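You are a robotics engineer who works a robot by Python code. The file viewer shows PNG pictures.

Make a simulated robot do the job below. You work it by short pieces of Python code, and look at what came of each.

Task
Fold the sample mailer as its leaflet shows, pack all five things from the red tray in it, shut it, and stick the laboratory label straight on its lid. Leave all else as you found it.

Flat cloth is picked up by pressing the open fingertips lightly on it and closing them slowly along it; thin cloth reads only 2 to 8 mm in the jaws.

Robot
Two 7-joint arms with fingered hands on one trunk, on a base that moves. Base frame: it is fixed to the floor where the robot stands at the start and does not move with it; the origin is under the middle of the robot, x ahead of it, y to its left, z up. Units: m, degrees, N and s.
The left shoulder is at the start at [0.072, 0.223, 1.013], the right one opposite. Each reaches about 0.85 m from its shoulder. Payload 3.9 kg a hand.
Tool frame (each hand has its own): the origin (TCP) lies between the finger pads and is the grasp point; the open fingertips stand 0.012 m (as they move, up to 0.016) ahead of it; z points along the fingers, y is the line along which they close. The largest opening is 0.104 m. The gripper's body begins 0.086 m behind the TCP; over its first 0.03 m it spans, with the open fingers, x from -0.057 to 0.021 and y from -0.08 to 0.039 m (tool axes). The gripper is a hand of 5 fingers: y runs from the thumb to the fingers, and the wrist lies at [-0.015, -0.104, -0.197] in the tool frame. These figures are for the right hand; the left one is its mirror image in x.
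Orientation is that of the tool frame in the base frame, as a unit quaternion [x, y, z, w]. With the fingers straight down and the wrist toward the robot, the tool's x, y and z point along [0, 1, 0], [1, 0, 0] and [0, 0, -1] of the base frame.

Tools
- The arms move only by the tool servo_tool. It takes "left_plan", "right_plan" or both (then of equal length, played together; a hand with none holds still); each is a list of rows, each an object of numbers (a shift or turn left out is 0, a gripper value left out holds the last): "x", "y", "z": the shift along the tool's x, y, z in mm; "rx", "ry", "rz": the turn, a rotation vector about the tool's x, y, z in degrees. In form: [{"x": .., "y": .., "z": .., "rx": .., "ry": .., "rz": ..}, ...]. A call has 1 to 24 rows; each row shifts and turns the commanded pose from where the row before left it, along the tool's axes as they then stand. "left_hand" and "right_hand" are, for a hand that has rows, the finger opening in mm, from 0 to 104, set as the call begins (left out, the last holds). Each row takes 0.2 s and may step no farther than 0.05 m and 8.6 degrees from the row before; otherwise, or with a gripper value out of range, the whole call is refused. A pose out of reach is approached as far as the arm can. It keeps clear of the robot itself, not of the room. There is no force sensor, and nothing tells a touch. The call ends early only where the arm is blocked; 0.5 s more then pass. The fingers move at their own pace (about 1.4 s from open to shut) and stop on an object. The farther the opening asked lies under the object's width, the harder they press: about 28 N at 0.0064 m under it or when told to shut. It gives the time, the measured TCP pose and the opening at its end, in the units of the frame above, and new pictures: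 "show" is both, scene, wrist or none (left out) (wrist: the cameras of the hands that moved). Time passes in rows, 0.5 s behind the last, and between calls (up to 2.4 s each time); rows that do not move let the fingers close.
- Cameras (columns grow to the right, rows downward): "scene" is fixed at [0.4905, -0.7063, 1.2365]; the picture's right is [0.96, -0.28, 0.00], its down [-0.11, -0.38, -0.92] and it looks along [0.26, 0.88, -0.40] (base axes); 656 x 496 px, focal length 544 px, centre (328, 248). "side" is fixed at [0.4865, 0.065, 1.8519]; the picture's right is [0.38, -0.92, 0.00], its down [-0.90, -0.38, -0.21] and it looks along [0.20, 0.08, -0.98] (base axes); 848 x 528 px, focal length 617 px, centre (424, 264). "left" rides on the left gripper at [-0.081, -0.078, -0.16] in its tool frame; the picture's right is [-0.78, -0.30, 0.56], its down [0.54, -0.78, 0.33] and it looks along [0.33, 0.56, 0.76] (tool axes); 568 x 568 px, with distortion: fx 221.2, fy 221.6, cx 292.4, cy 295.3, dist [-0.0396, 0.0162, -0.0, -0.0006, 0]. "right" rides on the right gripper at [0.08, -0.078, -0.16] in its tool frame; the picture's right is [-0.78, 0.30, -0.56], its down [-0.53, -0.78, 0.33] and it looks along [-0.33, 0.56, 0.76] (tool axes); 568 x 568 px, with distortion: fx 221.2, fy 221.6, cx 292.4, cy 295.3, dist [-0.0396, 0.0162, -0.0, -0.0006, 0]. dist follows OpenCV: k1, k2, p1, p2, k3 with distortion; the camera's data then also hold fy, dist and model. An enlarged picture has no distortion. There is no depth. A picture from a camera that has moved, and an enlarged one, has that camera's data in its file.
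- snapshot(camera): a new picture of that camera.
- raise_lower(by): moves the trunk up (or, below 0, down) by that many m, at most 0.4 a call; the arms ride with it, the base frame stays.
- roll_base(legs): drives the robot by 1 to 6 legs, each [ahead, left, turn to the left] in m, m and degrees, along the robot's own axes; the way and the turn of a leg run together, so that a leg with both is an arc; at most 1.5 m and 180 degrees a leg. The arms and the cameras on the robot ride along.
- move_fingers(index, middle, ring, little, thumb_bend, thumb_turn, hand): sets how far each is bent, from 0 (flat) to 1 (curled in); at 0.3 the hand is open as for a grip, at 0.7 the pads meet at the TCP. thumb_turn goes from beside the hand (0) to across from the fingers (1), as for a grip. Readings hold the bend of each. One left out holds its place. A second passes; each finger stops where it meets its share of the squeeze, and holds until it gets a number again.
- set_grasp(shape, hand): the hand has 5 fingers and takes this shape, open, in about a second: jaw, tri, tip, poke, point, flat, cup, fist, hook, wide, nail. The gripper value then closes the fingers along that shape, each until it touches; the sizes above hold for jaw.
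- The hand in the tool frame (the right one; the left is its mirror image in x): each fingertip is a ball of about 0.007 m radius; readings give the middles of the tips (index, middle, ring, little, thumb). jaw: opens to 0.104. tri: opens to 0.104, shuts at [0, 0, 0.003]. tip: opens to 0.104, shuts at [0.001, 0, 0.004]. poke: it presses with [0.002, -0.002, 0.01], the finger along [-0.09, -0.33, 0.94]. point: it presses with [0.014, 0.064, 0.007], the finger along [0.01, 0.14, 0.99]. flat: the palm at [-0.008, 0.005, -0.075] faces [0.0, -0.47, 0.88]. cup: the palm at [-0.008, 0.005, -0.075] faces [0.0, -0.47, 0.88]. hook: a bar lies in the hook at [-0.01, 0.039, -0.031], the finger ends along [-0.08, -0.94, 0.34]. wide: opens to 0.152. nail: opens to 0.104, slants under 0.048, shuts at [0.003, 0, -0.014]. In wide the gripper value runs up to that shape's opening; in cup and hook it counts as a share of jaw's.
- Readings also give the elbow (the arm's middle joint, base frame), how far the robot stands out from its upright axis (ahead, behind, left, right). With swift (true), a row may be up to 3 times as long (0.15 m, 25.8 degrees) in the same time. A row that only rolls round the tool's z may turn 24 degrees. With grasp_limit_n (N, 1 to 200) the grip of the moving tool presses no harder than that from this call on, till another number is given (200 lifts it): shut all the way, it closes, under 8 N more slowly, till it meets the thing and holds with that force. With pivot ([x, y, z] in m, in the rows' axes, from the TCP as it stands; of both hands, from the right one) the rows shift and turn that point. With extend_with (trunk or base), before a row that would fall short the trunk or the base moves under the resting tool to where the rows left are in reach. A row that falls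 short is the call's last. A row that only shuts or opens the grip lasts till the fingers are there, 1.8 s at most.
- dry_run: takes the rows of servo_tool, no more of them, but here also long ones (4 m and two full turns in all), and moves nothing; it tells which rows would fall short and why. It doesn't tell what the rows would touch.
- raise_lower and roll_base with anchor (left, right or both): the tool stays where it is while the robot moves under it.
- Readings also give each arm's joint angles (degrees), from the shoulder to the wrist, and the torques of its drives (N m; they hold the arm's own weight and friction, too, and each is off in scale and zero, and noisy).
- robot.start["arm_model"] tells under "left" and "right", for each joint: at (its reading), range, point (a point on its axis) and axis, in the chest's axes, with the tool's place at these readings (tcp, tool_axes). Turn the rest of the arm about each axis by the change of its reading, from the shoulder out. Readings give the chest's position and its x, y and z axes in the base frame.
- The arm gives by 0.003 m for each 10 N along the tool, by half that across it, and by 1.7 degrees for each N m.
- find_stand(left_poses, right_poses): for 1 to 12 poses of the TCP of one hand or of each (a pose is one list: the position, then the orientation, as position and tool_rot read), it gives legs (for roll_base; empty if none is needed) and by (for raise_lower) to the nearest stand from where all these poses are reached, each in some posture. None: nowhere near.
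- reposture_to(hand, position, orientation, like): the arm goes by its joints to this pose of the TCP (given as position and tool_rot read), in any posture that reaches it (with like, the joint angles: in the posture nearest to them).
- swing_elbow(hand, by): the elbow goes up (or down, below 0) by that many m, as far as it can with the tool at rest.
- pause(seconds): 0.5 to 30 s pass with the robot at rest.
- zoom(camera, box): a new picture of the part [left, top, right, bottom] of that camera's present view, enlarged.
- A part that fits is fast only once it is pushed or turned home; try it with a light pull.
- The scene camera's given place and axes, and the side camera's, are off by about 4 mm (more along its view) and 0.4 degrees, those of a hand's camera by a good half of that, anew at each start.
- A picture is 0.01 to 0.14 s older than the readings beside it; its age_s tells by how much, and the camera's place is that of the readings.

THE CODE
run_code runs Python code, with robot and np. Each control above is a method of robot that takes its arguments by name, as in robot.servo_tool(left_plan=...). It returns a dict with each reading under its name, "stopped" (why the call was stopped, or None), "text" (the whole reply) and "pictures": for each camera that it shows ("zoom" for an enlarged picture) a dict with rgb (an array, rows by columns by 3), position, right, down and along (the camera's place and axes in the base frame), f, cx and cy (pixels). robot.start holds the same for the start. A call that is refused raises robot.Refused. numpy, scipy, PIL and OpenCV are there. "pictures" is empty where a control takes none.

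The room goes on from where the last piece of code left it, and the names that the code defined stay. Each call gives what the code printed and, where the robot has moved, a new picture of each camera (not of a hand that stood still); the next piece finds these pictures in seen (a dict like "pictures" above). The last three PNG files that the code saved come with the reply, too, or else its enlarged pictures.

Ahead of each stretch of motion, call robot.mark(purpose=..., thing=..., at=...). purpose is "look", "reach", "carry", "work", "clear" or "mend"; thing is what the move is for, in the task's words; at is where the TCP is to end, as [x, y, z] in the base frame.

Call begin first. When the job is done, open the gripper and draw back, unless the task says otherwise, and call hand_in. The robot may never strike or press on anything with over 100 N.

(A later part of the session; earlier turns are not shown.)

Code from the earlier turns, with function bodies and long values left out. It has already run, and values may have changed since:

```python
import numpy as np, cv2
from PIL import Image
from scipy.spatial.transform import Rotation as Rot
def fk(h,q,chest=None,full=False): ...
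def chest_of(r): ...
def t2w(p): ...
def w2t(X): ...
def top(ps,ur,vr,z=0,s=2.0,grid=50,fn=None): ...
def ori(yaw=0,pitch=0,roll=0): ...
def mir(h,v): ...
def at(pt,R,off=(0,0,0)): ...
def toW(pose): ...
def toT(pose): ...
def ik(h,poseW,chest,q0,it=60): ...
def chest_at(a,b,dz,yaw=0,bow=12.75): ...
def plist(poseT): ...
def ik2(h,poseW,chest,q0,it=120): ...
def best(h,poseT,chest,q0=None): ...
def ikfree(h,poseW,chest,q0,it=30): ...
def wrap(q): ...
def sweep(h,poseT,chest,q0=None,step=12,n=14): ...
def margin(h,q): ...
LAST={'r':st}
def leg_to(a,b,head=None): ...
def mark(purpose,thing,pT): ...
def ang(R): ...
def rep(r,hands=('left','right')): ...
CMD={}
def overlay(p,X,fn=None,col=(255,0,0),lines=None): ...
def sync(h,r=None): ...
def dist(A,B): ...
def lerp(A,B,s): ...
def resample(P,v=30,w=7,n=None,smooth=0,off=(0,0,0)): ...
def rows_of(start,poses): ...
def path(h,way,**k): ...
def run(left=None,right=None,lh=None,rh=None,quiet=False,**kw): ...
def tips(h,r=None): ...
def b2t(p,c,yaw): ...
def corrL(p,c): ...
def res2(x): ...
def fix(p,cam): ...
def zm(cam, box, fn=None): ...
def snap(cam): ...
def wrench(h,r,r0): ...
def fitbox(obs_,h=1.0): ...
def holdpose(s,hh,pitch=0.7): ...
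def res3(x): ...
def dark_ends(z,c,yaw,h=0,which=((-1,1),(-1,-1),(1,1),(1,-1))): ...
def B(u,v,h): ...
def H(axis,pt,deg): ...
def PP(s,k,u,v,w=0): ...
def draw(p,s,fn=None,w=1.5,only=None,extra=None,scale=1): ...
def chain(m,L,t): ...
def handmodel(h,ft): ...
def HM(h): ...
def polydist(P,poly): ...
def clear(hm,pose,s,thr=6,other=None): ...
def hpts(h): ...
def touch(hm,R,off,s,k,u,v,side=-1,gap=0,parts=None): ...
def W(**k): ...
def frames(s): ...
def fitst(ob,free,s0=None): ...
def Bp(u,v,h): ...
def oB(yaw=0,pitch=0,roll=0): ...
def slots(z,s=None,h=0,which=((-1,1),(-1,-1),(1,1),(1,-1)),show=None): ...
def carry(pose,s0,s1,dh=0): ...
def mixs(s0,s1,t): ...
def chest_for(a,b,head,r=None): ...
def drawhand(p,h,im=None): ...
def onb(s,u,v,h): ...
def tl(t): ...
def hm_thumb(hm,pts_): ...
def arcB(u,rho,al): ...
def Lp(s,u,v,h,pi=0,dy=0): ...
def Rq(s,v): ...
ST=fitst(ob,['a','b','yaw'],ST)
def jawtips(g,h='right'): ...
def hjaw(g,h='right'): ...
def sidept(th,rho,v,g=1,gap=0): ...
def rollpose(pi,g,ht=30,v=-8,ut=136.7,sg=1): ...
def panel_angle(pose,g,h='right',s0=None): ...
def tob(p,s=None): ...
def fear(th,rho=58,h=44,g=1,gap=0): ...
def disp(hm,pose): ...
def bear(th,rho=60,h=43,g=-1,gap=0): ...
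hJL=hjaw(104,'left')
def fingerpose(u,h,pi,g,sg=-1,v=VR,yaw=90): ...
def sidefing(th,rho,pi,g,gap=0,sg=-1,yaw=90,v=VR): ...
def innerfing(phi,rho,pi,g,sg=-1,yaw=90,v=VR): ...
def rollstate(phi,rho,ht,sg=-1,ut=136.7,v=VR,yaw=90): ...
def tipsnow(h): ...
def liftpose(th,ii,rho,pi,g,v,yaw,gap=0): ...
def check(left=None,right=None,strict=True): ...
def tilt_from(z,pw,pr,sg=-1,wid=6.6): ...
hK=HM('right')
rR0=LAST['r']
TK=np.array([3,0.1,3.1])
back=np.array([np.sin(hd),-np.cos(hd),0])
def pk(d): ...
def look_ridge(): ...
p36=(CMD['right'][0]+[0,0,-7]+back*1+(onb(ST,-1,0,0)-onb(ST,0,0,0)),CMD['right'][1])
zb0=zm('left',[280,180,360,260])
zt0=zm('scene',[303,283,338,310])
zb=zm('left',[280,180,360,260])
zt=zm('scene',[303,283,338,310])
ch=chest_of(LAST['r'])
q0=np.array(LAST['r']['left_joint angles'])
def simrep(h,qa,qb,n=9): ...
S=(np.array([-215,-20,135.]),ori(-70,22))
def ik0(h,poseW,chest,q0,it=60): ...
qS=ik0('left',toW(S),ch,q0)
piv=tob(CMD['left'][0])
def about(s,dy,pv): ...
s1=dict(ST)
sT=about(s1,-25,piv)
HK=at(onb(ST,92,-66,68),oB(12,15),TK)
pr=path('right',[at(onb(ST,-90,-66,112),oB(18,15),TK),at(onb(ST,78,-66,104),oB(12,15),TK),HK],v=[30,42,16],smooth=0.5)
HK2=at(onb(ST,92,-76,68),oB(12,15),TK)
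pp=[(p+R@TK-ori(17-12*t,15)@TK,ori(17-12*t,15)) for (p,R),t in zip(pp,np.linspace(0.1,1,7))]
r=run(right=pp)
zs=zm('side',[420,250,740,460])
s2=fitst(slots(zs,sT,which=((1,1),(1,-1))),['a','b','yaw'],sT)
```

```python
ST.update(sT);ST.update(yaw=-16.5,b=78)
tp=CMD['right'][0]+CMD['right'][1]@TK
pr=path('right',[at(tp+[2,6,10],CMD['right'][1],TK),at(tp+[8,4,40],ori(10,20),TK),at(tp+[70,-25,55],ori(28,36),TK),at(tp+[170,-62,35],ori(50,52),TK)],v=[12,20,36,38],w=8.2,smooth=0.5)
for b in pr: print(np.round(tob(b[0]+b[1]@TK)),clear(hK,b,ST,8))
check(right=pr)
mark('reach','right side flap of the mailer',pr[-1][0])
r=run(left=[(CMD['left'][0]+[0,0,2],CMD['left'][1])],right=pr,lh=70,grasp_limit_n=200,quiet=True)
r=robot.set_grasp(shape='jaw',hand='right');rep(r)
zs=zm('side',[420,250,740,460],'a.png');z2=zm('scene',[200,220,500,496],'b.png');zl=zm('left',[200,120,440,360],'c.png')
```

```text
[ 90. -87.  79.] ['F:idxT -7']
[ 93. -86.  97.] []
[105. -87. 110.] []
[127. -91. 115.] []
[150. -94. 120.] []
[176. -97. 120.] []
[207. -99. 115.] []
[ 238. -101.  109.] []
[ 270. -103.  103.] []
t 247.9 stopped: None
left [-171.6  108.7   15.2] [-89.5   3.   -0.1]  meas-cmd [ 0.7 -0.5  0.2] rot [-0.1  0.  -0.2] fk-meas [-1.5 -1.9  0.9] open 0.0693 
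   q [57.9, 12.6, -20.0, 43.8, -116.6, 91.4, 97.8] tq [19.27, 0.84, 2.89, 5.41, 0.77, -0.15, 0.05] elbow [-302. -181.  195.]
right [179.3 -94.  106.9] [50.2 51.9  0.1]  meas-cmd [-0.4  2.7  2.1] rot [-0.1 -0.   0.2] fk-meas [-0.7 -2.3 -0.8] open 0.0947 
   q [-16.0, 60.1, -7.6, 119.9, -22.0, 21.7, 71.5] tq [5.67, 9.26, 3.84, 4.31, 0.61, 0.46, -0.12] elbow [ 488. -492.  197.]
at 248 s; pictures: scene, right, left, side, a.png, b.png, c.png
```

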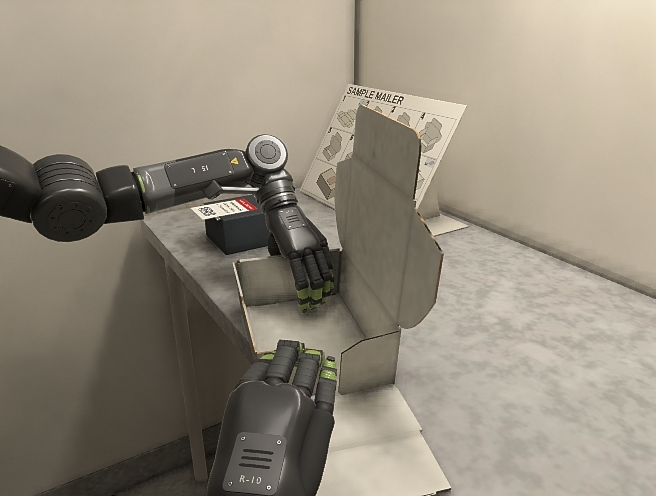

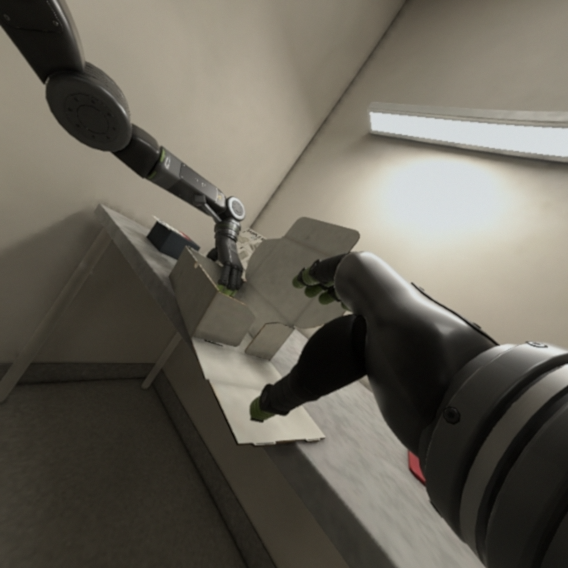

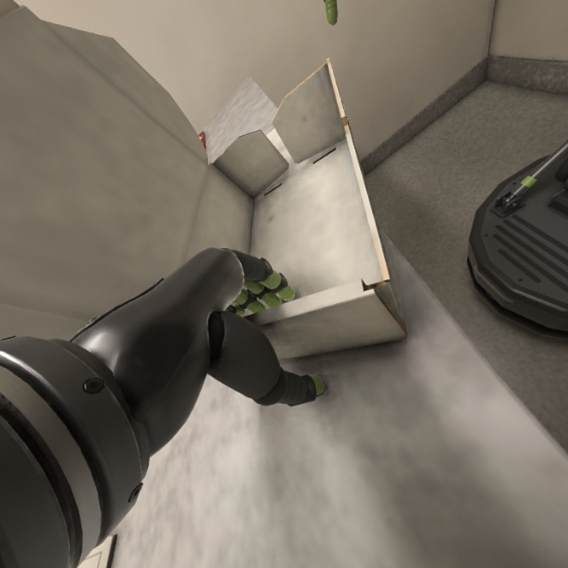

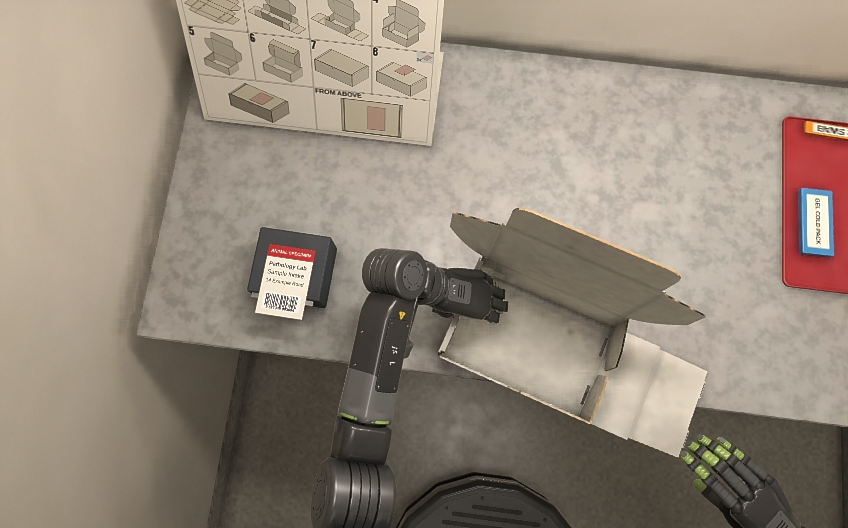

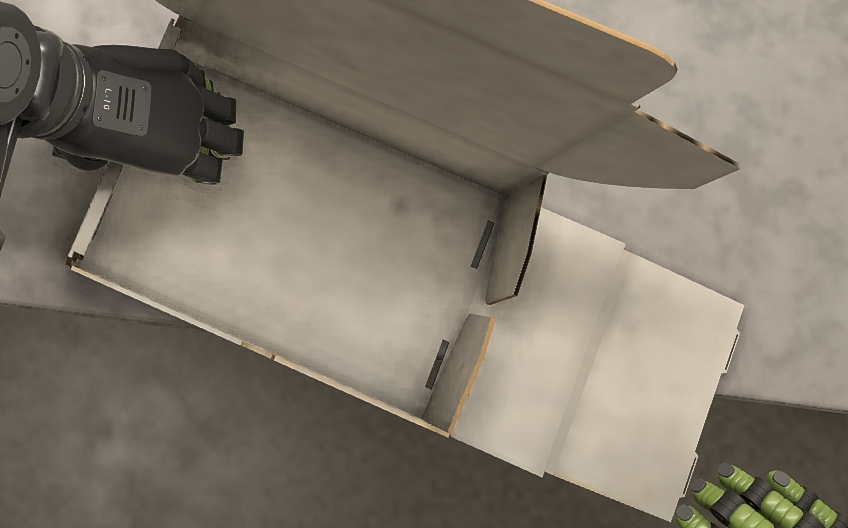

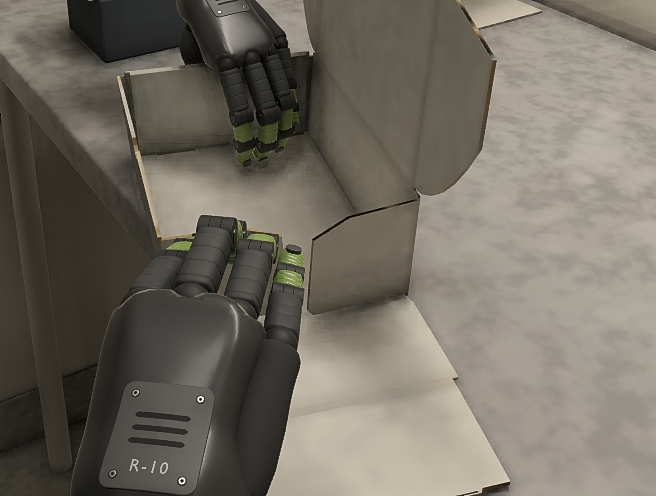

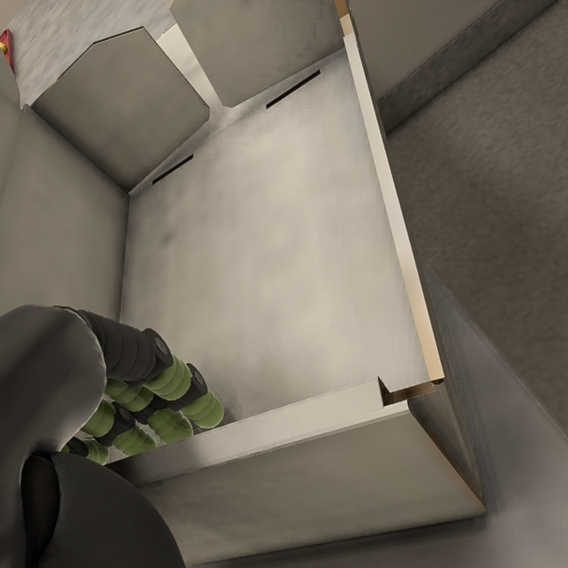

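```python
ob=[(zs,(483,244),'base',(121.5,43,0.7)),(zs,(437,364),'base',(121.5,-43,0.7)),(zs,(449,434),'F',(125.3,-162,0)),(zs,(71,266),'F',(-125.3,-162,0)),(zs,(545,173),'B',(125.3,162,0)),(zs,(743,305),'IR',(294.3,75.4)),(zs,(543,476),'SR',(209.4,-82.6)),(zs,(624,242),'SR',(209.4,82.6)),(zs,(738,165),'LR',(188.2,289,0)),
(z2,(510,483),'IR',(294.3,75.4)),(z2,(457,377),'SR',(209.4,82.6)),(z2,(118,77),'F',(-125.3,-162,0)),(z2,(417,199),'B',(125.3,162,0)),(z2,(313,239),'BR',(201.6,144,0)),(z2,(495,61),'LR',(188.2,289,0)),(z2,(408,295),'base',(127,82,1.5)),
(zl,(293,89),'base',(121.5,-43,0.7)),(zl,(173,169),'base',(121.5,43,0.7)),(zl,(485,512),'SL',(-128.2,-82.6,-1.5)),(zl,(437,380),'F',(-125.3,-162,0)),(zl,(408,404),'SL',(-209.4,-82.6,-1.5)),(zl,(142,27),'BR',(177,156,0))]
s1=fitst(ob,['a','b','yaw','br','dh','bp','F','B','BR','L','SR'])
print([np.round(PP(s1,'base',u,v,-1.5),1) for u in(-128,128) for v in(-81,81)])
draw(zs,s1,'a.png',w=0);draw(zl,s1,'c.png',w=0);zm('scene',[235,250,345,330],'b.png')
```

```text
{'a': -62.7, 'b': 72.8, 'yaw': -16.6, 'br': -0.3, 'dh': 0.5, 'bp': -0.4, 'F': 84.9, 'B': 87.4, 'BR': 81.3, 'L': -4.4, 'SR': -0.6} res mm [ 1.1  0.7  1.5  1.1  1.9  0.9  0.7  1.7  0.5  0.3  1.1  1.   1.5  1.8
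  0.9  0.6  2.2  1.6  1.6  0.5  1.4 33.4]
[array([-208.5,   31.7,   -2.7]), array([-162.3,  187. ,   -3.8]), array([ 36.9, -41.3,  -1.2]), array([ 83.1, 113.9,  -2.2])]
at 248 s; pictures: a.png, c.png, b.png
```

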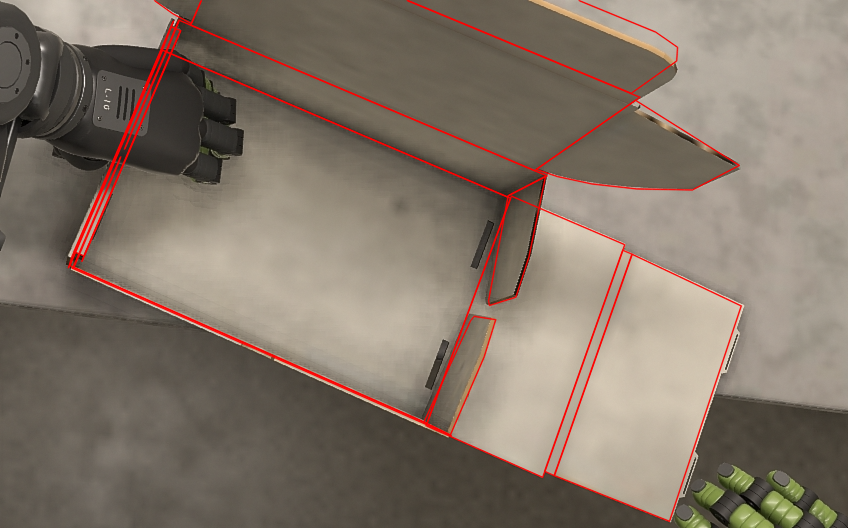

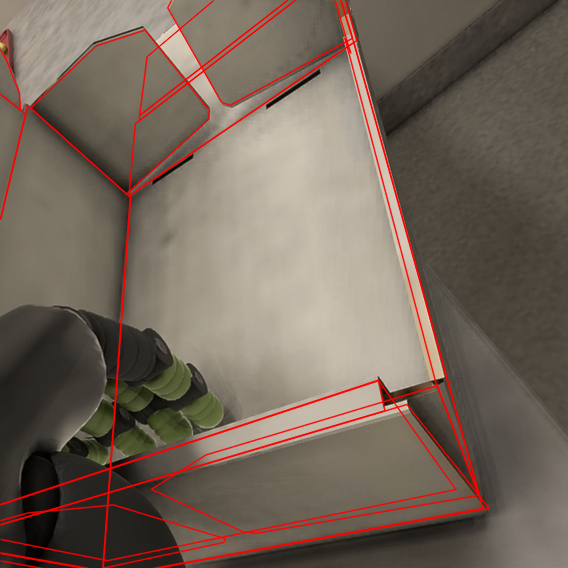

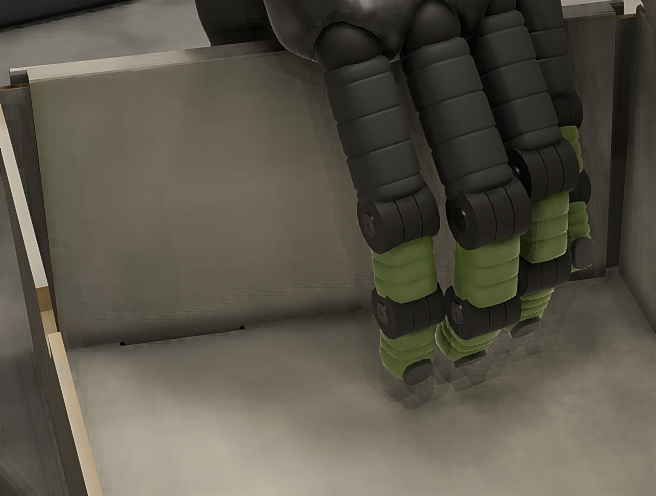

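```python
ST.update(s1);ST.update(br=0,bp=0,dh=0,SR=0)
def liftpose(th,ii,rho,pi,g,v,yaw,gap=0):
    s=W(SR=th,IR=ii);p=tob(PP(s,'IR',216+rho,0,-8.5-gap));return fingerpose(p[0],p[2],pi,g,1,v,yaw),s
G0=73;hj=hjaw(G0,'right')
HL=(onb(ST,-107,-20,-2),oB(-72,0))
wl=[(onb(ST,-112,-6,20),oB(-72,1)),(onb(ST,-107,-20,17),oB(-72,0)),HL]
print([clear(hJL,p,ST,6) for p in wl[:2]+[(HL[0]+[0,0,10],HL[1])]])
pl=path('left',wl,v=[12,14,7],smooth=0.3)
wr=[fingerpose(330,70,64,G0,1,-62,72),fingerpose(322,-5,76,G0,1,-62,74),fingerpose(306,-32,80,G0,1,-60,75),fingerpose(270,-30,81,G0,1,-58,76)]
off=np.array([0,*jawtips(G0)[1][1:]])
pr=path('right',wr,v=[32,30,20,16],w=8,smooth=0.3,off=off)
for b in pr: print(np.round(tob(b[0]+b[1]@off)),clear(hj,b,ST,12))
LW=[]
for th,ii,pi,v,y,gap in ((0,15,80,-57,76,5),(15,22,72,-52,78,1),(30,24,65,-42,80,0),(45,25,58,-30,83,0),(60,26,53,-18,86,0),(75,27,50,-9,88,0),(89,28,48,-4,90,0),(90,45,46,-4,90,0),(90,60,45,-4,90,0),(90,74,44,-4,90,0)):
    p,s=liftpose(th,ii,51,pi,G0,v,y,gap);LW.append(p);print(th,ii,np.round(tob(p[0]+p[1]@off)),clear(hj,p,s,10,(hJL,HL)))
g,pi,pe=rollstate(86,52,37,sg=1);LW.append(pe);print(g,pi)
pw=resample([pr[-1]]+LW,v=[14]+[22]*6+[18,16,14,12],w=8,smooth=0.3,off=off)
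print(len(pl),len(pr),len(pw));print(check(left=pl,right=pr+pw,strict=False))
```

```text
[['SL:thB 5', 'GL:thB 5'], ['FL:thB 2', 'SL:thB -2', 'GL:thB -1', 'IL:thB 4'], ['base:midT -3', 'FL:thB -1', 'SL:thB -5', 'GL:thB -5', 'IL:palm 0', 'table:midT 0']]
[274. -75. 115.] []
[298. -70.  96.] []
[321. -64.  77.] []
[328. -62.  52.] []
[325. -62.  24.] []
[321. -62.  -4.] []
[312. -61. -21.] []
[301. -60. -32.] []
[285. -59. -31.] ['IR:midM 8']
[270. -58. -30.] ['IR:midM 3']
0 15 [269. -57.  -0.] ['IR:midM -5']
15 22 [259. -52.  46.] ['IR:midM -4']
30 24 [240. -42.  80.] ['IR:midM -1']
45 25 [215. -30. 107.] ['IR:idxT -0']
60 26 [183. -18. 125.] ['IR:idxT 0']
75 27 [147.  -9. 135.] ['IR:midT 0']
89 28 [113.  -4. 135.] ['IR:midT 0']
90 45 [ 96.  -4. 128.] ['IR:midT 0']
90 60 [ 85.  -4. 118.] ['BR:thT 8', 'IR:midT 0']
90 74 [ 77.  -4. 107.] ['BR:thT 4', 'FR:thT 5', 'SR:thT 5', 'IR:midT 0']
72.69283764173444 43.46297186081933
5 10 17
True
at 248 s; pictures: scene, side
```

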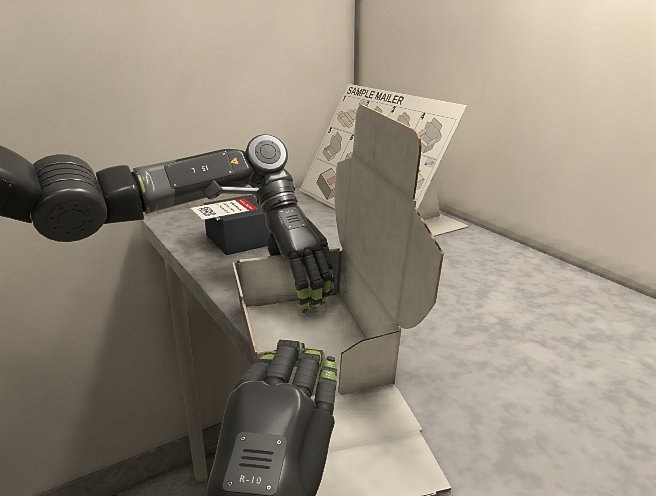

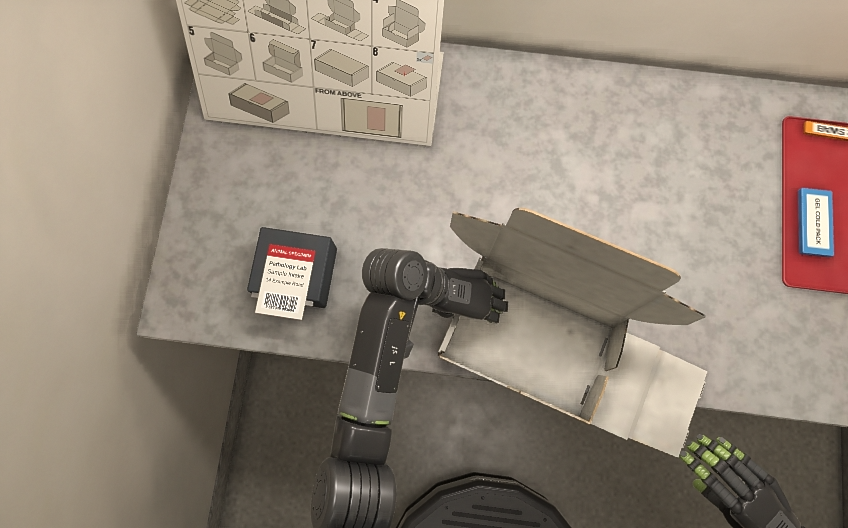

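```python
HL=(onb(ST,-119,-18,-1),oB(-73,-3))
wl=[(onb(ST,-119,-14,19),oB(-73,-2)),HL]
print([clear(hJL,p,ST,6) for p in wl[:1]+[(HL[0]+[0,0,12],HL[1])]])
pl=path('left',wl,v=[8,6],smooth=0.3)
rL0=LAST['r'];check(left=pl,right=pr)
r=run(left=pl,right=pr,lh=104,rh=G0)
print(wrench('left',r,rL0),np.round(tob(tips('left')),1),np.round(tob(tips('right')),1))
zs=zm('side',[420,250,740,480]);s1=fitst(slots(zs,which=((1,1),(1,-1))),['a','b','yaw']);im=draw(zs,ST);Image.fromarray(drawhand(zs,'right',im)).save('a.png')
```

```text
[['base:midT 6'], ['base:midT -3', 'BL:palm 5', 'SL:palm 3', 'GL:palm -0', 'IL:palm -0', 'table:midT -0']]
t 251.6 stopped: None
left [-180.9   91.2   10.9] [-89.3  -0.6   0.9]  meas-cmd [ 1.   1.7 11.9] rot [ 0.9 -2.4  0.3] fk-meas [-1.1 -2.   1. ] open 0.1017 
   q [53.4, 15.1, -21.4, 54.1, -117.8, 92.5, 102.5] tq [6.94, 0.09, -1.88, 0.28, -1.5, 0.46, -0.02] elbow [-316. -198.  174.]
right [192.5 -65.7 -72.4] [59.2 80.8 -0.1]  meas-cmd [ 0.9  1.2 -0.6] rot [-0.  -0.3 -0.2] fk-meas [-0.7 -1.7  1.2] open 0.0747 
   q [15.4, 23.1, -17.9, 37.4, -21.8, 94.6, 45.4] tq [10.78, 5.57, 0.26, 3.33, 0.75, 0.78, -0.13] elbow [ 332. -372.   69.]
[  2.2  -1.5 -21.6] [[ -61.9   -4.8    6.9]
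 [ -65.3   11.2    6.4]
 [ -70.7   27.9   10.5]
 [ -77.1   41.7   29.8]
 [-175.2  -33.1    9.3]] [[ 272.8  -64.   -30. ]
 [ 275.4  -46.5  -29.5]
 [ 284.4  -32.3  -28.9]
 [ 301.   -20.3  -24.3]
 [ 288.3  -60.5 -116.5]]
{'a': -62.6, 'b': 73.3, 'yaw': -16.6} res mm [0.3 0.3]
at 252 s; pictures: scene, right, left, side, a.png
```

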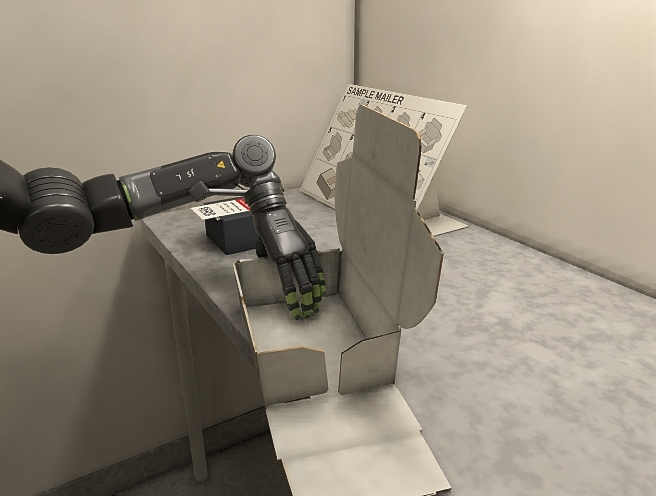

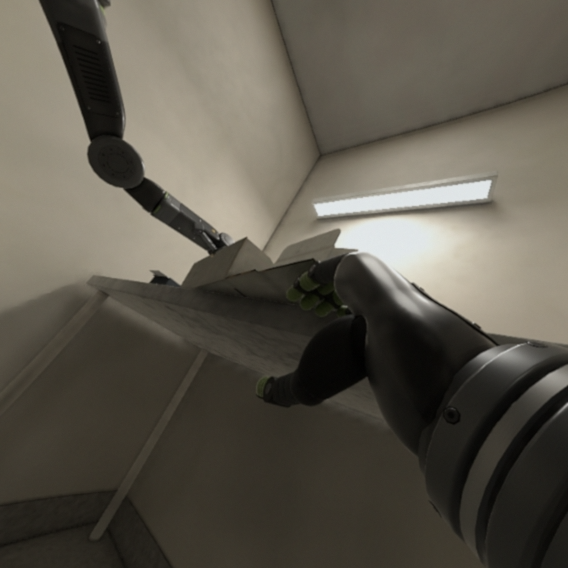

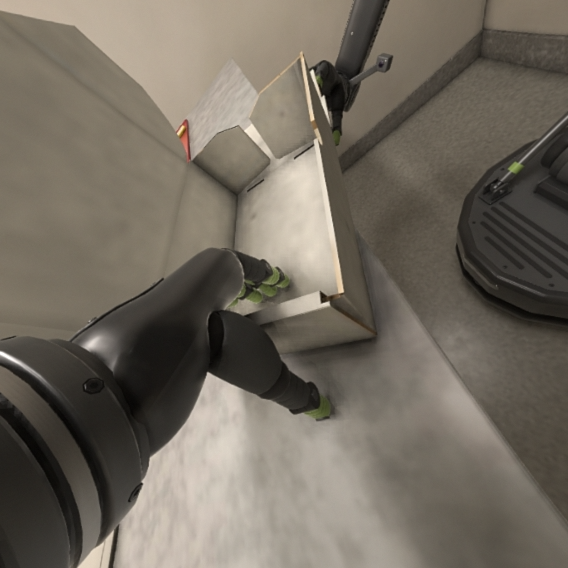

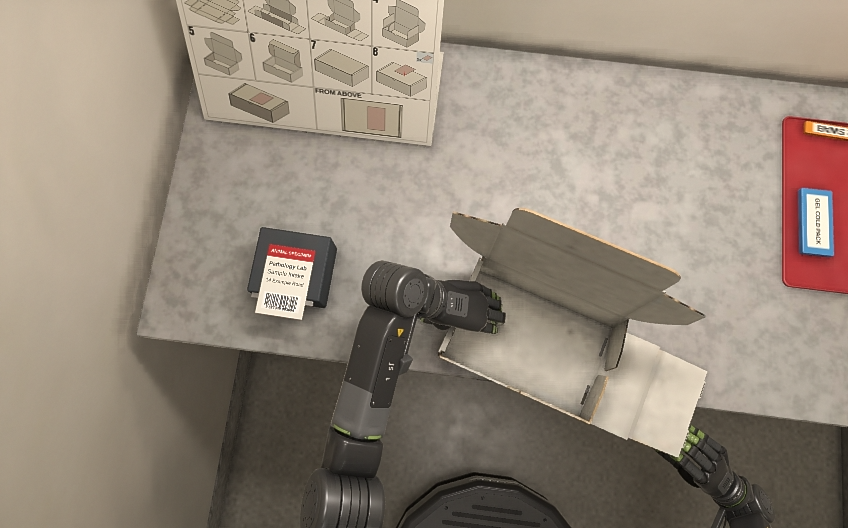

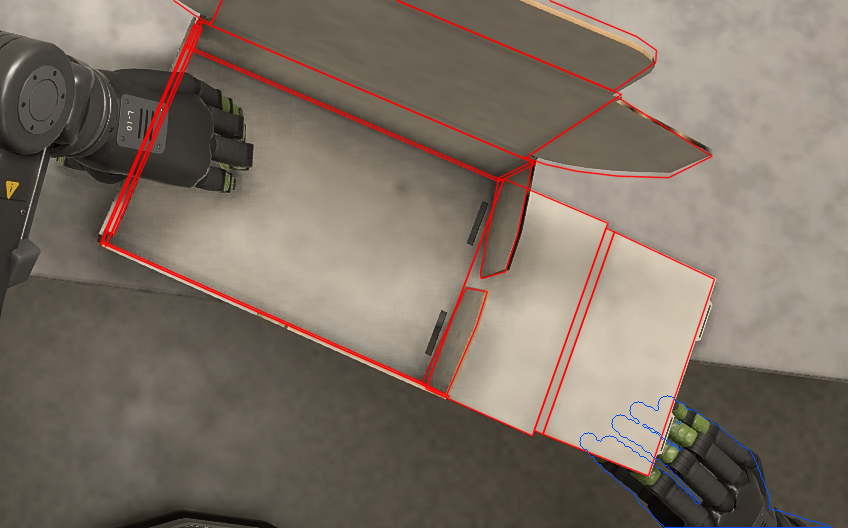

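```python
ST.update(s1)
mark('work','right side wall of the mailer',pw[-1][0])
check(right=pw)
r=run(right=pw)
print(np.round(tob(tips('right')),1))
sx=W(SR=90,IR=86,BR=90,FR=90)
zs=zm('side',[500,280,700,450]);im=draw(zs,sx);Image.fromarray(im).save('a.png')
zl=zm('left',[170,30,370,230]);draw(zl,sx,'b.png',w=0)
zr=zm('right',[130,180,360,410]);draw(zr,sx,'c.png',w=0)
```

```text
t 255.3 stopped: None
right [39.  39.5 72.4] [73.5 43.5 -0.1]  meas-cmd [-1.   1.5  0.8] rot [0.1 0.  0.1] fk-meas [ 0.  -1.6  0.5] open 0.0747 
   q [42.6, 36.5, -49.4, 82.0, -51.4, 42.9, 99.0] tq [14.62, 3.21, 3.11, 3.87, 0.58, -0.21, -0.09] elbow [ 392. -274.  162.]
[[ 72.5  -8.6  99.6]
 [ 71.6   8.  100.7]
 [ 75.5  23.5 103. ]
 [ 83.2  39.3 114.7]
 [137.   -2.9  39.8]]
at 255 s; pictures: scene, right, side, a.png, b.png, c.png
```

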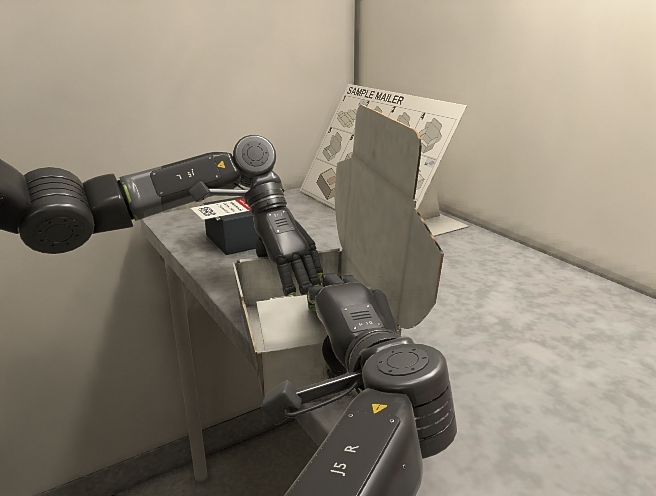

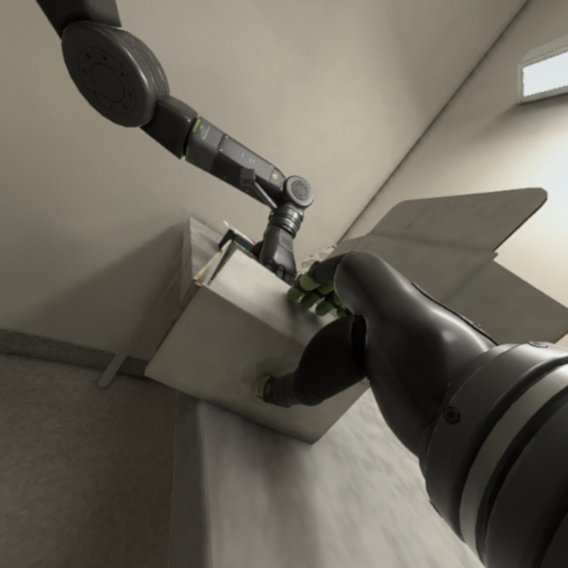

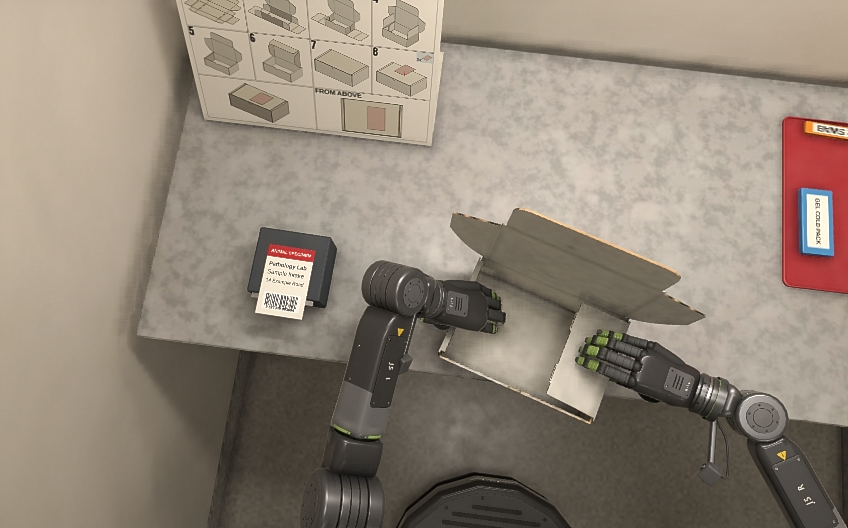

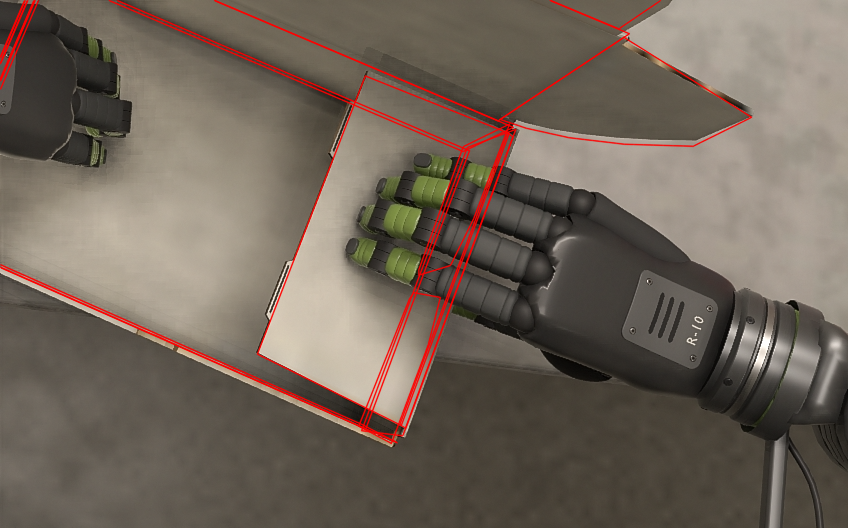

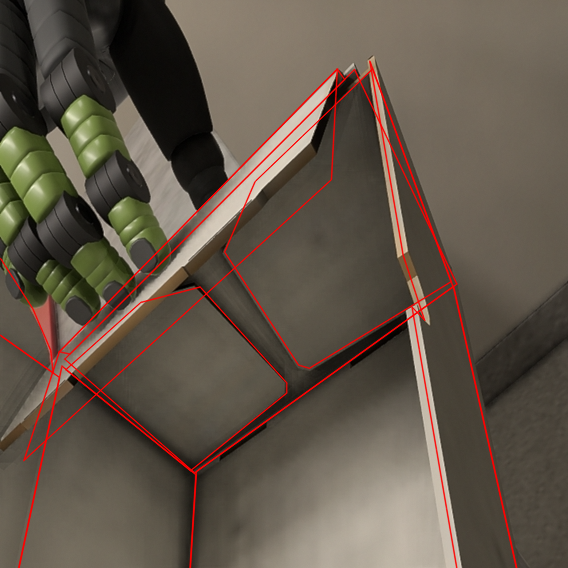

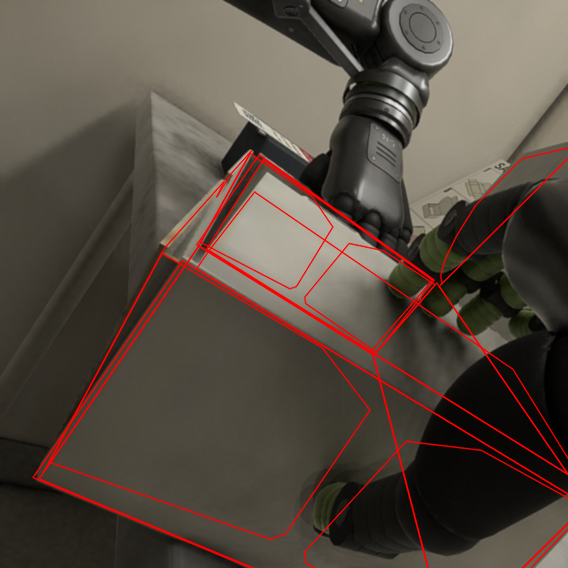

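```python
mark('work','inner panel of the right side wall',onb(ST,125,-4,30))
for phi,rho,ht,ut in ((118,53,37,135.5),(146,55,35,134.5)):
    g,pi,p=rollstate(phi,rho,ht,sg=1,ut=ut)
    r=run(right=path('right',[p],v=20,w=8.4),rh=round(g),grasp_limit_n=200,quiet=True)
    print(phi,round(g),round(pi),r['right_opening'],np.round(tob(tips('right'))[[1,4]],1))
rep(r)
sx=W(SR=90,IR=146,BR=90,FR=90)
zs=zm('side',[560,380,620,430]);im=draw(zs,sx);Image.fromarray(im).save('a.png')
zl=zm('left',[200,30,350,200]);draw(zl,sx,'b.png',w=0)
zr=zm('right',[180,230,300,350],'c.png')
```

```text
118 55 25 0.0661 [[ 64.8   9.4  72.3]
 [136.2  -2.4  40.9]]
146 36 7 0.0488 [[ 73.9   8.9  45.6]
 [134.4  -2.   39.4]]
t 257.8 stopped: None
left [-181.9   91.2   10.8] [-89.5  -0.5   0.9]  meas-cmd [ 0.   1.7 11.8] rot [ 0.9 -2.5  0.1] fk-meas [-0.7 -1.1  1.8] open 0.1016 
   q [53.4, 15.1, -21.4, 54.1, -117.8, 92.6, 102.5] tq [7.32, 0.12, -1.63, 0.21, -1.55, 0.25, -0.02] elbow [-317. -198.  173.]
right [41.5 40.  45.5] [73.4  6.9  0.1]  meas-cmd [0.2 1.8 1.1] rot [-0.1 -0.1 -0.1] fk-meas [-0.5 -0.9  1.6] open 0.0488 
   q [69.2, 34.9, -77.7, 84.3, -84.9, 48.1, 144.6] tq [16.17, 0.6, 3.65, 1.34, 0.21, -0.53, -0.06] elbow [ 381. -201.  256.]
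at 258 s; pictures: scene, right, side, a.png, b.png, c.png
```

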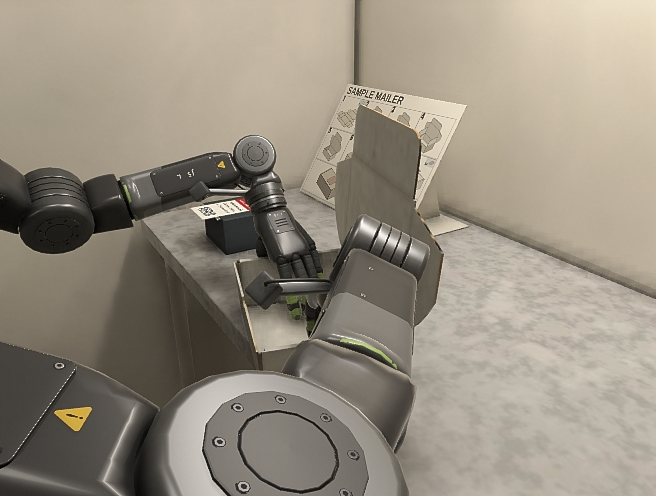

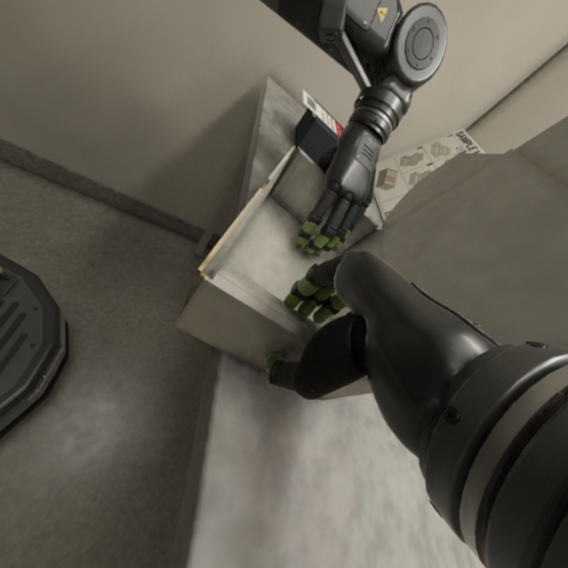

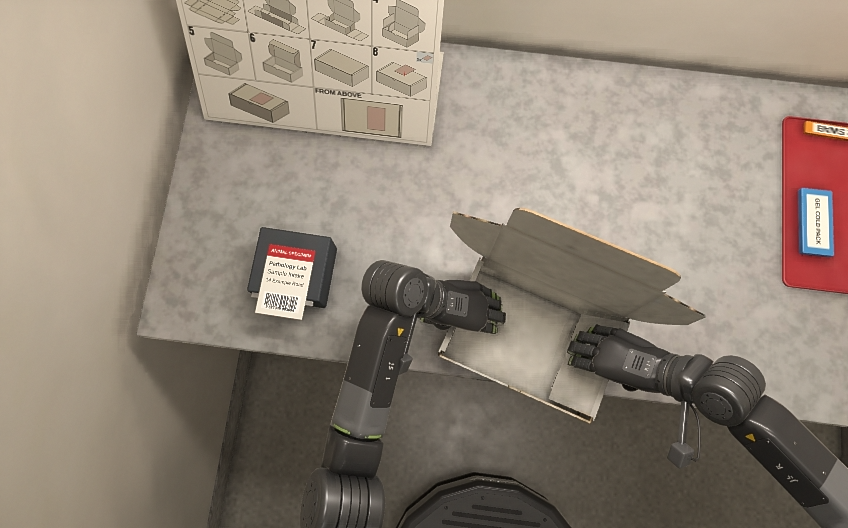

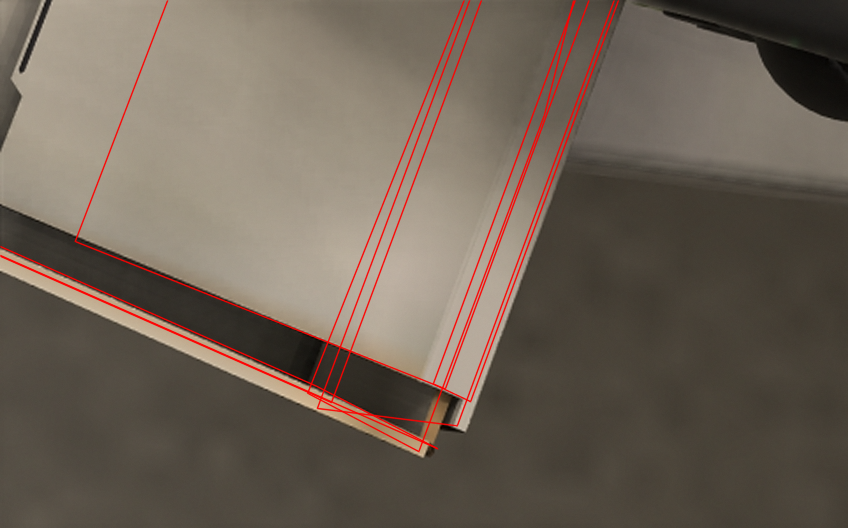

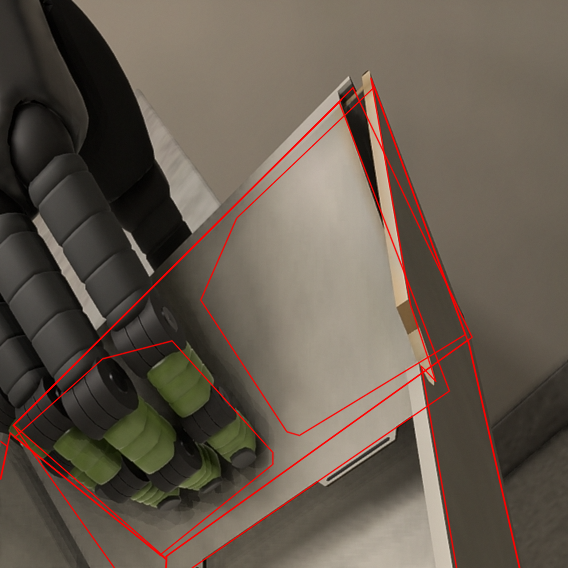

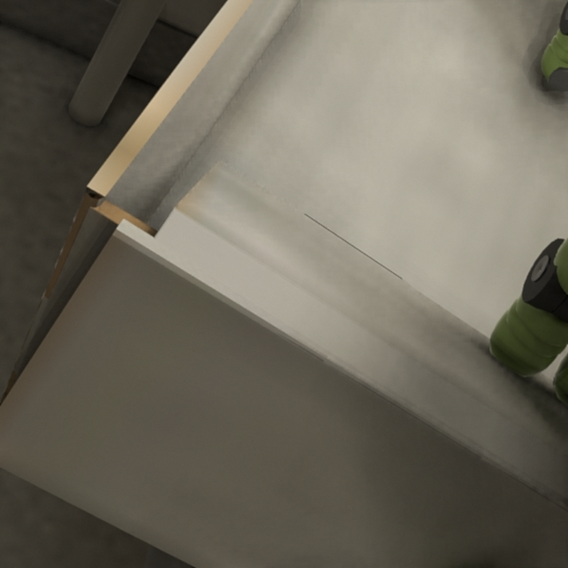

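```python
pB=(onb(ST,122,-4,23),oB(90,0))
ps=path('right',[(onb(ST,114,-4,34),oB(90,3)),pB],n=5)
check(right=ps)
r=run(right=ps+[pB]*2,rh=0)
print(np.round(tob(tips('right')),1))
zs=zm('side',[560,380,620,430],'a.png')
zl=zm('left',[225,110,345,230],'b.png')
zr=zm('right',[195,225,255,285],'c.png')
```

```text
t 260.0 stopped: None
right [54.3 37.9 28.4] [73.5  0.1 -0.1]  meas-cmd [1.1 3.3 5.4] rot [0.1 0.1 0.1] fk-meas [-2.1 -1.6  1.8] open 0.0305 
   q [71.1, 33.2, -81.0, 82.7, -88.6, 51.8, 147.9] tq [13.56, 1.16, 1.27, 0.65, -0.2, 0.08, -0.19] elbow [ 372. -193.  260.]
[[ 99.   -6.6  25.3]
 [ 99.1  10.8  26. ]
 [ 97.9  26.5  29.4]
 [ 99.3  42.3  40.1]
 [135.6  -1.3  27.4]]
at 260 s; pictures: scene, right, side, a.png, b.png, c.png
```

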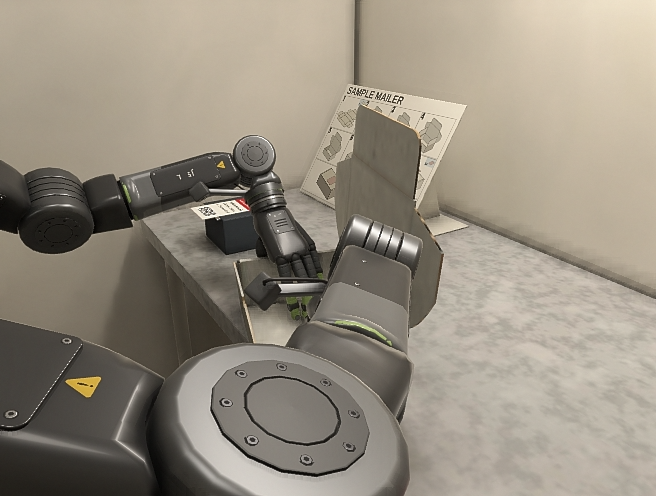

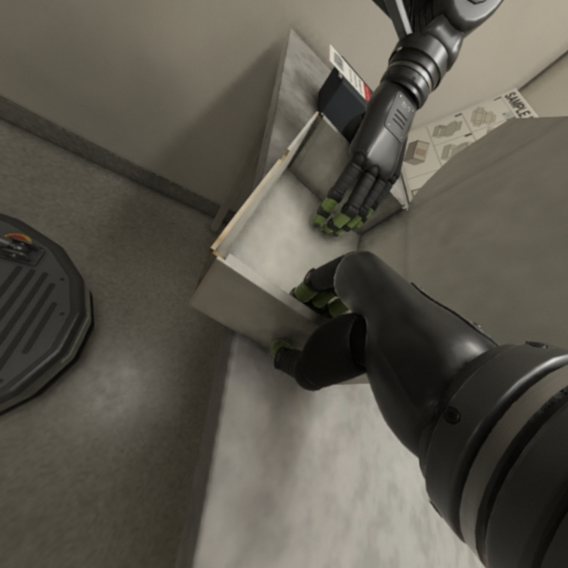

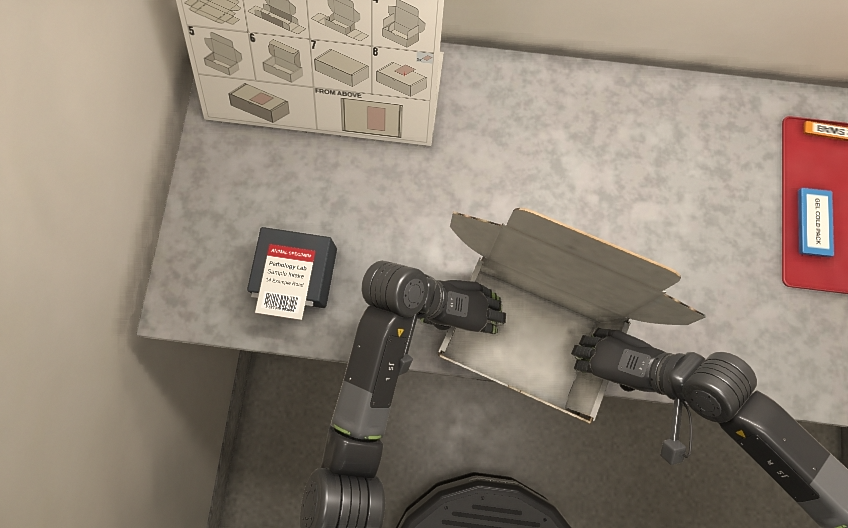

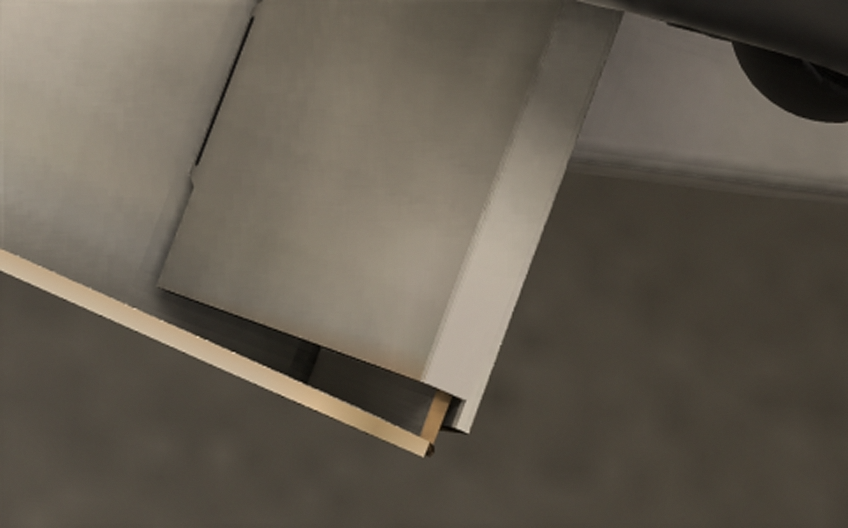

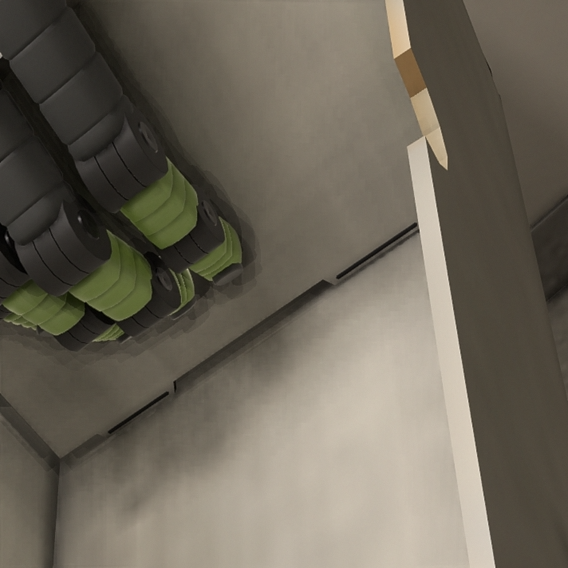

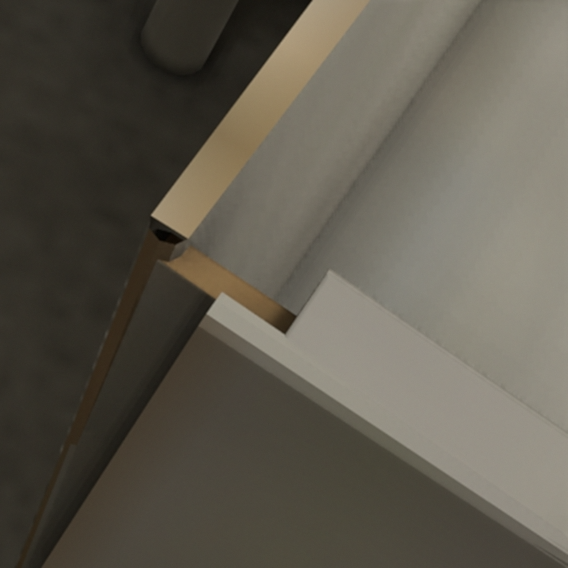

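```python
print(np.round(tob(tipsnow('right')),1),tilt_from(zr,(286,334),(329,269),sg=1))
pB=(onb(ST,125,-4,30),oB(90,0))
r=run(right=path('right',[pB],n=2)+[pB]*3,rh=0)
print(np.round(tob(tips('right')),1))
zs=zm('side',[560,380,620,430],'a.png')
zl=zm('left',[225,110,345,230],'b.png')
zr=zm('right',[195,225,255,285],'c.png')
```

```text
[[ 99.2  -8.8  19.5]
 [ 98.9   8.2  19.5]
 [ 97.6  24.2  23.5]
 [100.3  40.2  34.5]
 [135.1  -4.1  21.5]] (array([56.12497407, 54.07884637]), np.float64(4.6883127493279755), np.float64(-10.861540734941542))
t 261.6 stopped: None
right [59.2 33.9 29.3] [73.5 -0.5  0.3]  meas-cmd [ 3.1  0.1 -0.7] rot [-0.5 -0.3  0.1] fk-meas [0.1 0.2 0.8] open 0.0199 
   q [71.2, 34.0, -81.0, 83.2, -88.4, 52.4, 147.7] tq [19.27, -0.5, 6.33, 2.2, 0.46, -1.6, -0.01] elbow [ 376. -193.  259.]
[[112.7  -7.8  27. ]
 [112.2   8.3  27.1]
 [110.3  23.5  30. ]
 [109.4  39.7  41.5]
 [133.4  -2.6  29.6]]
at 262 s; pictures: scene, right, side, a.png, b.png, c.png
```

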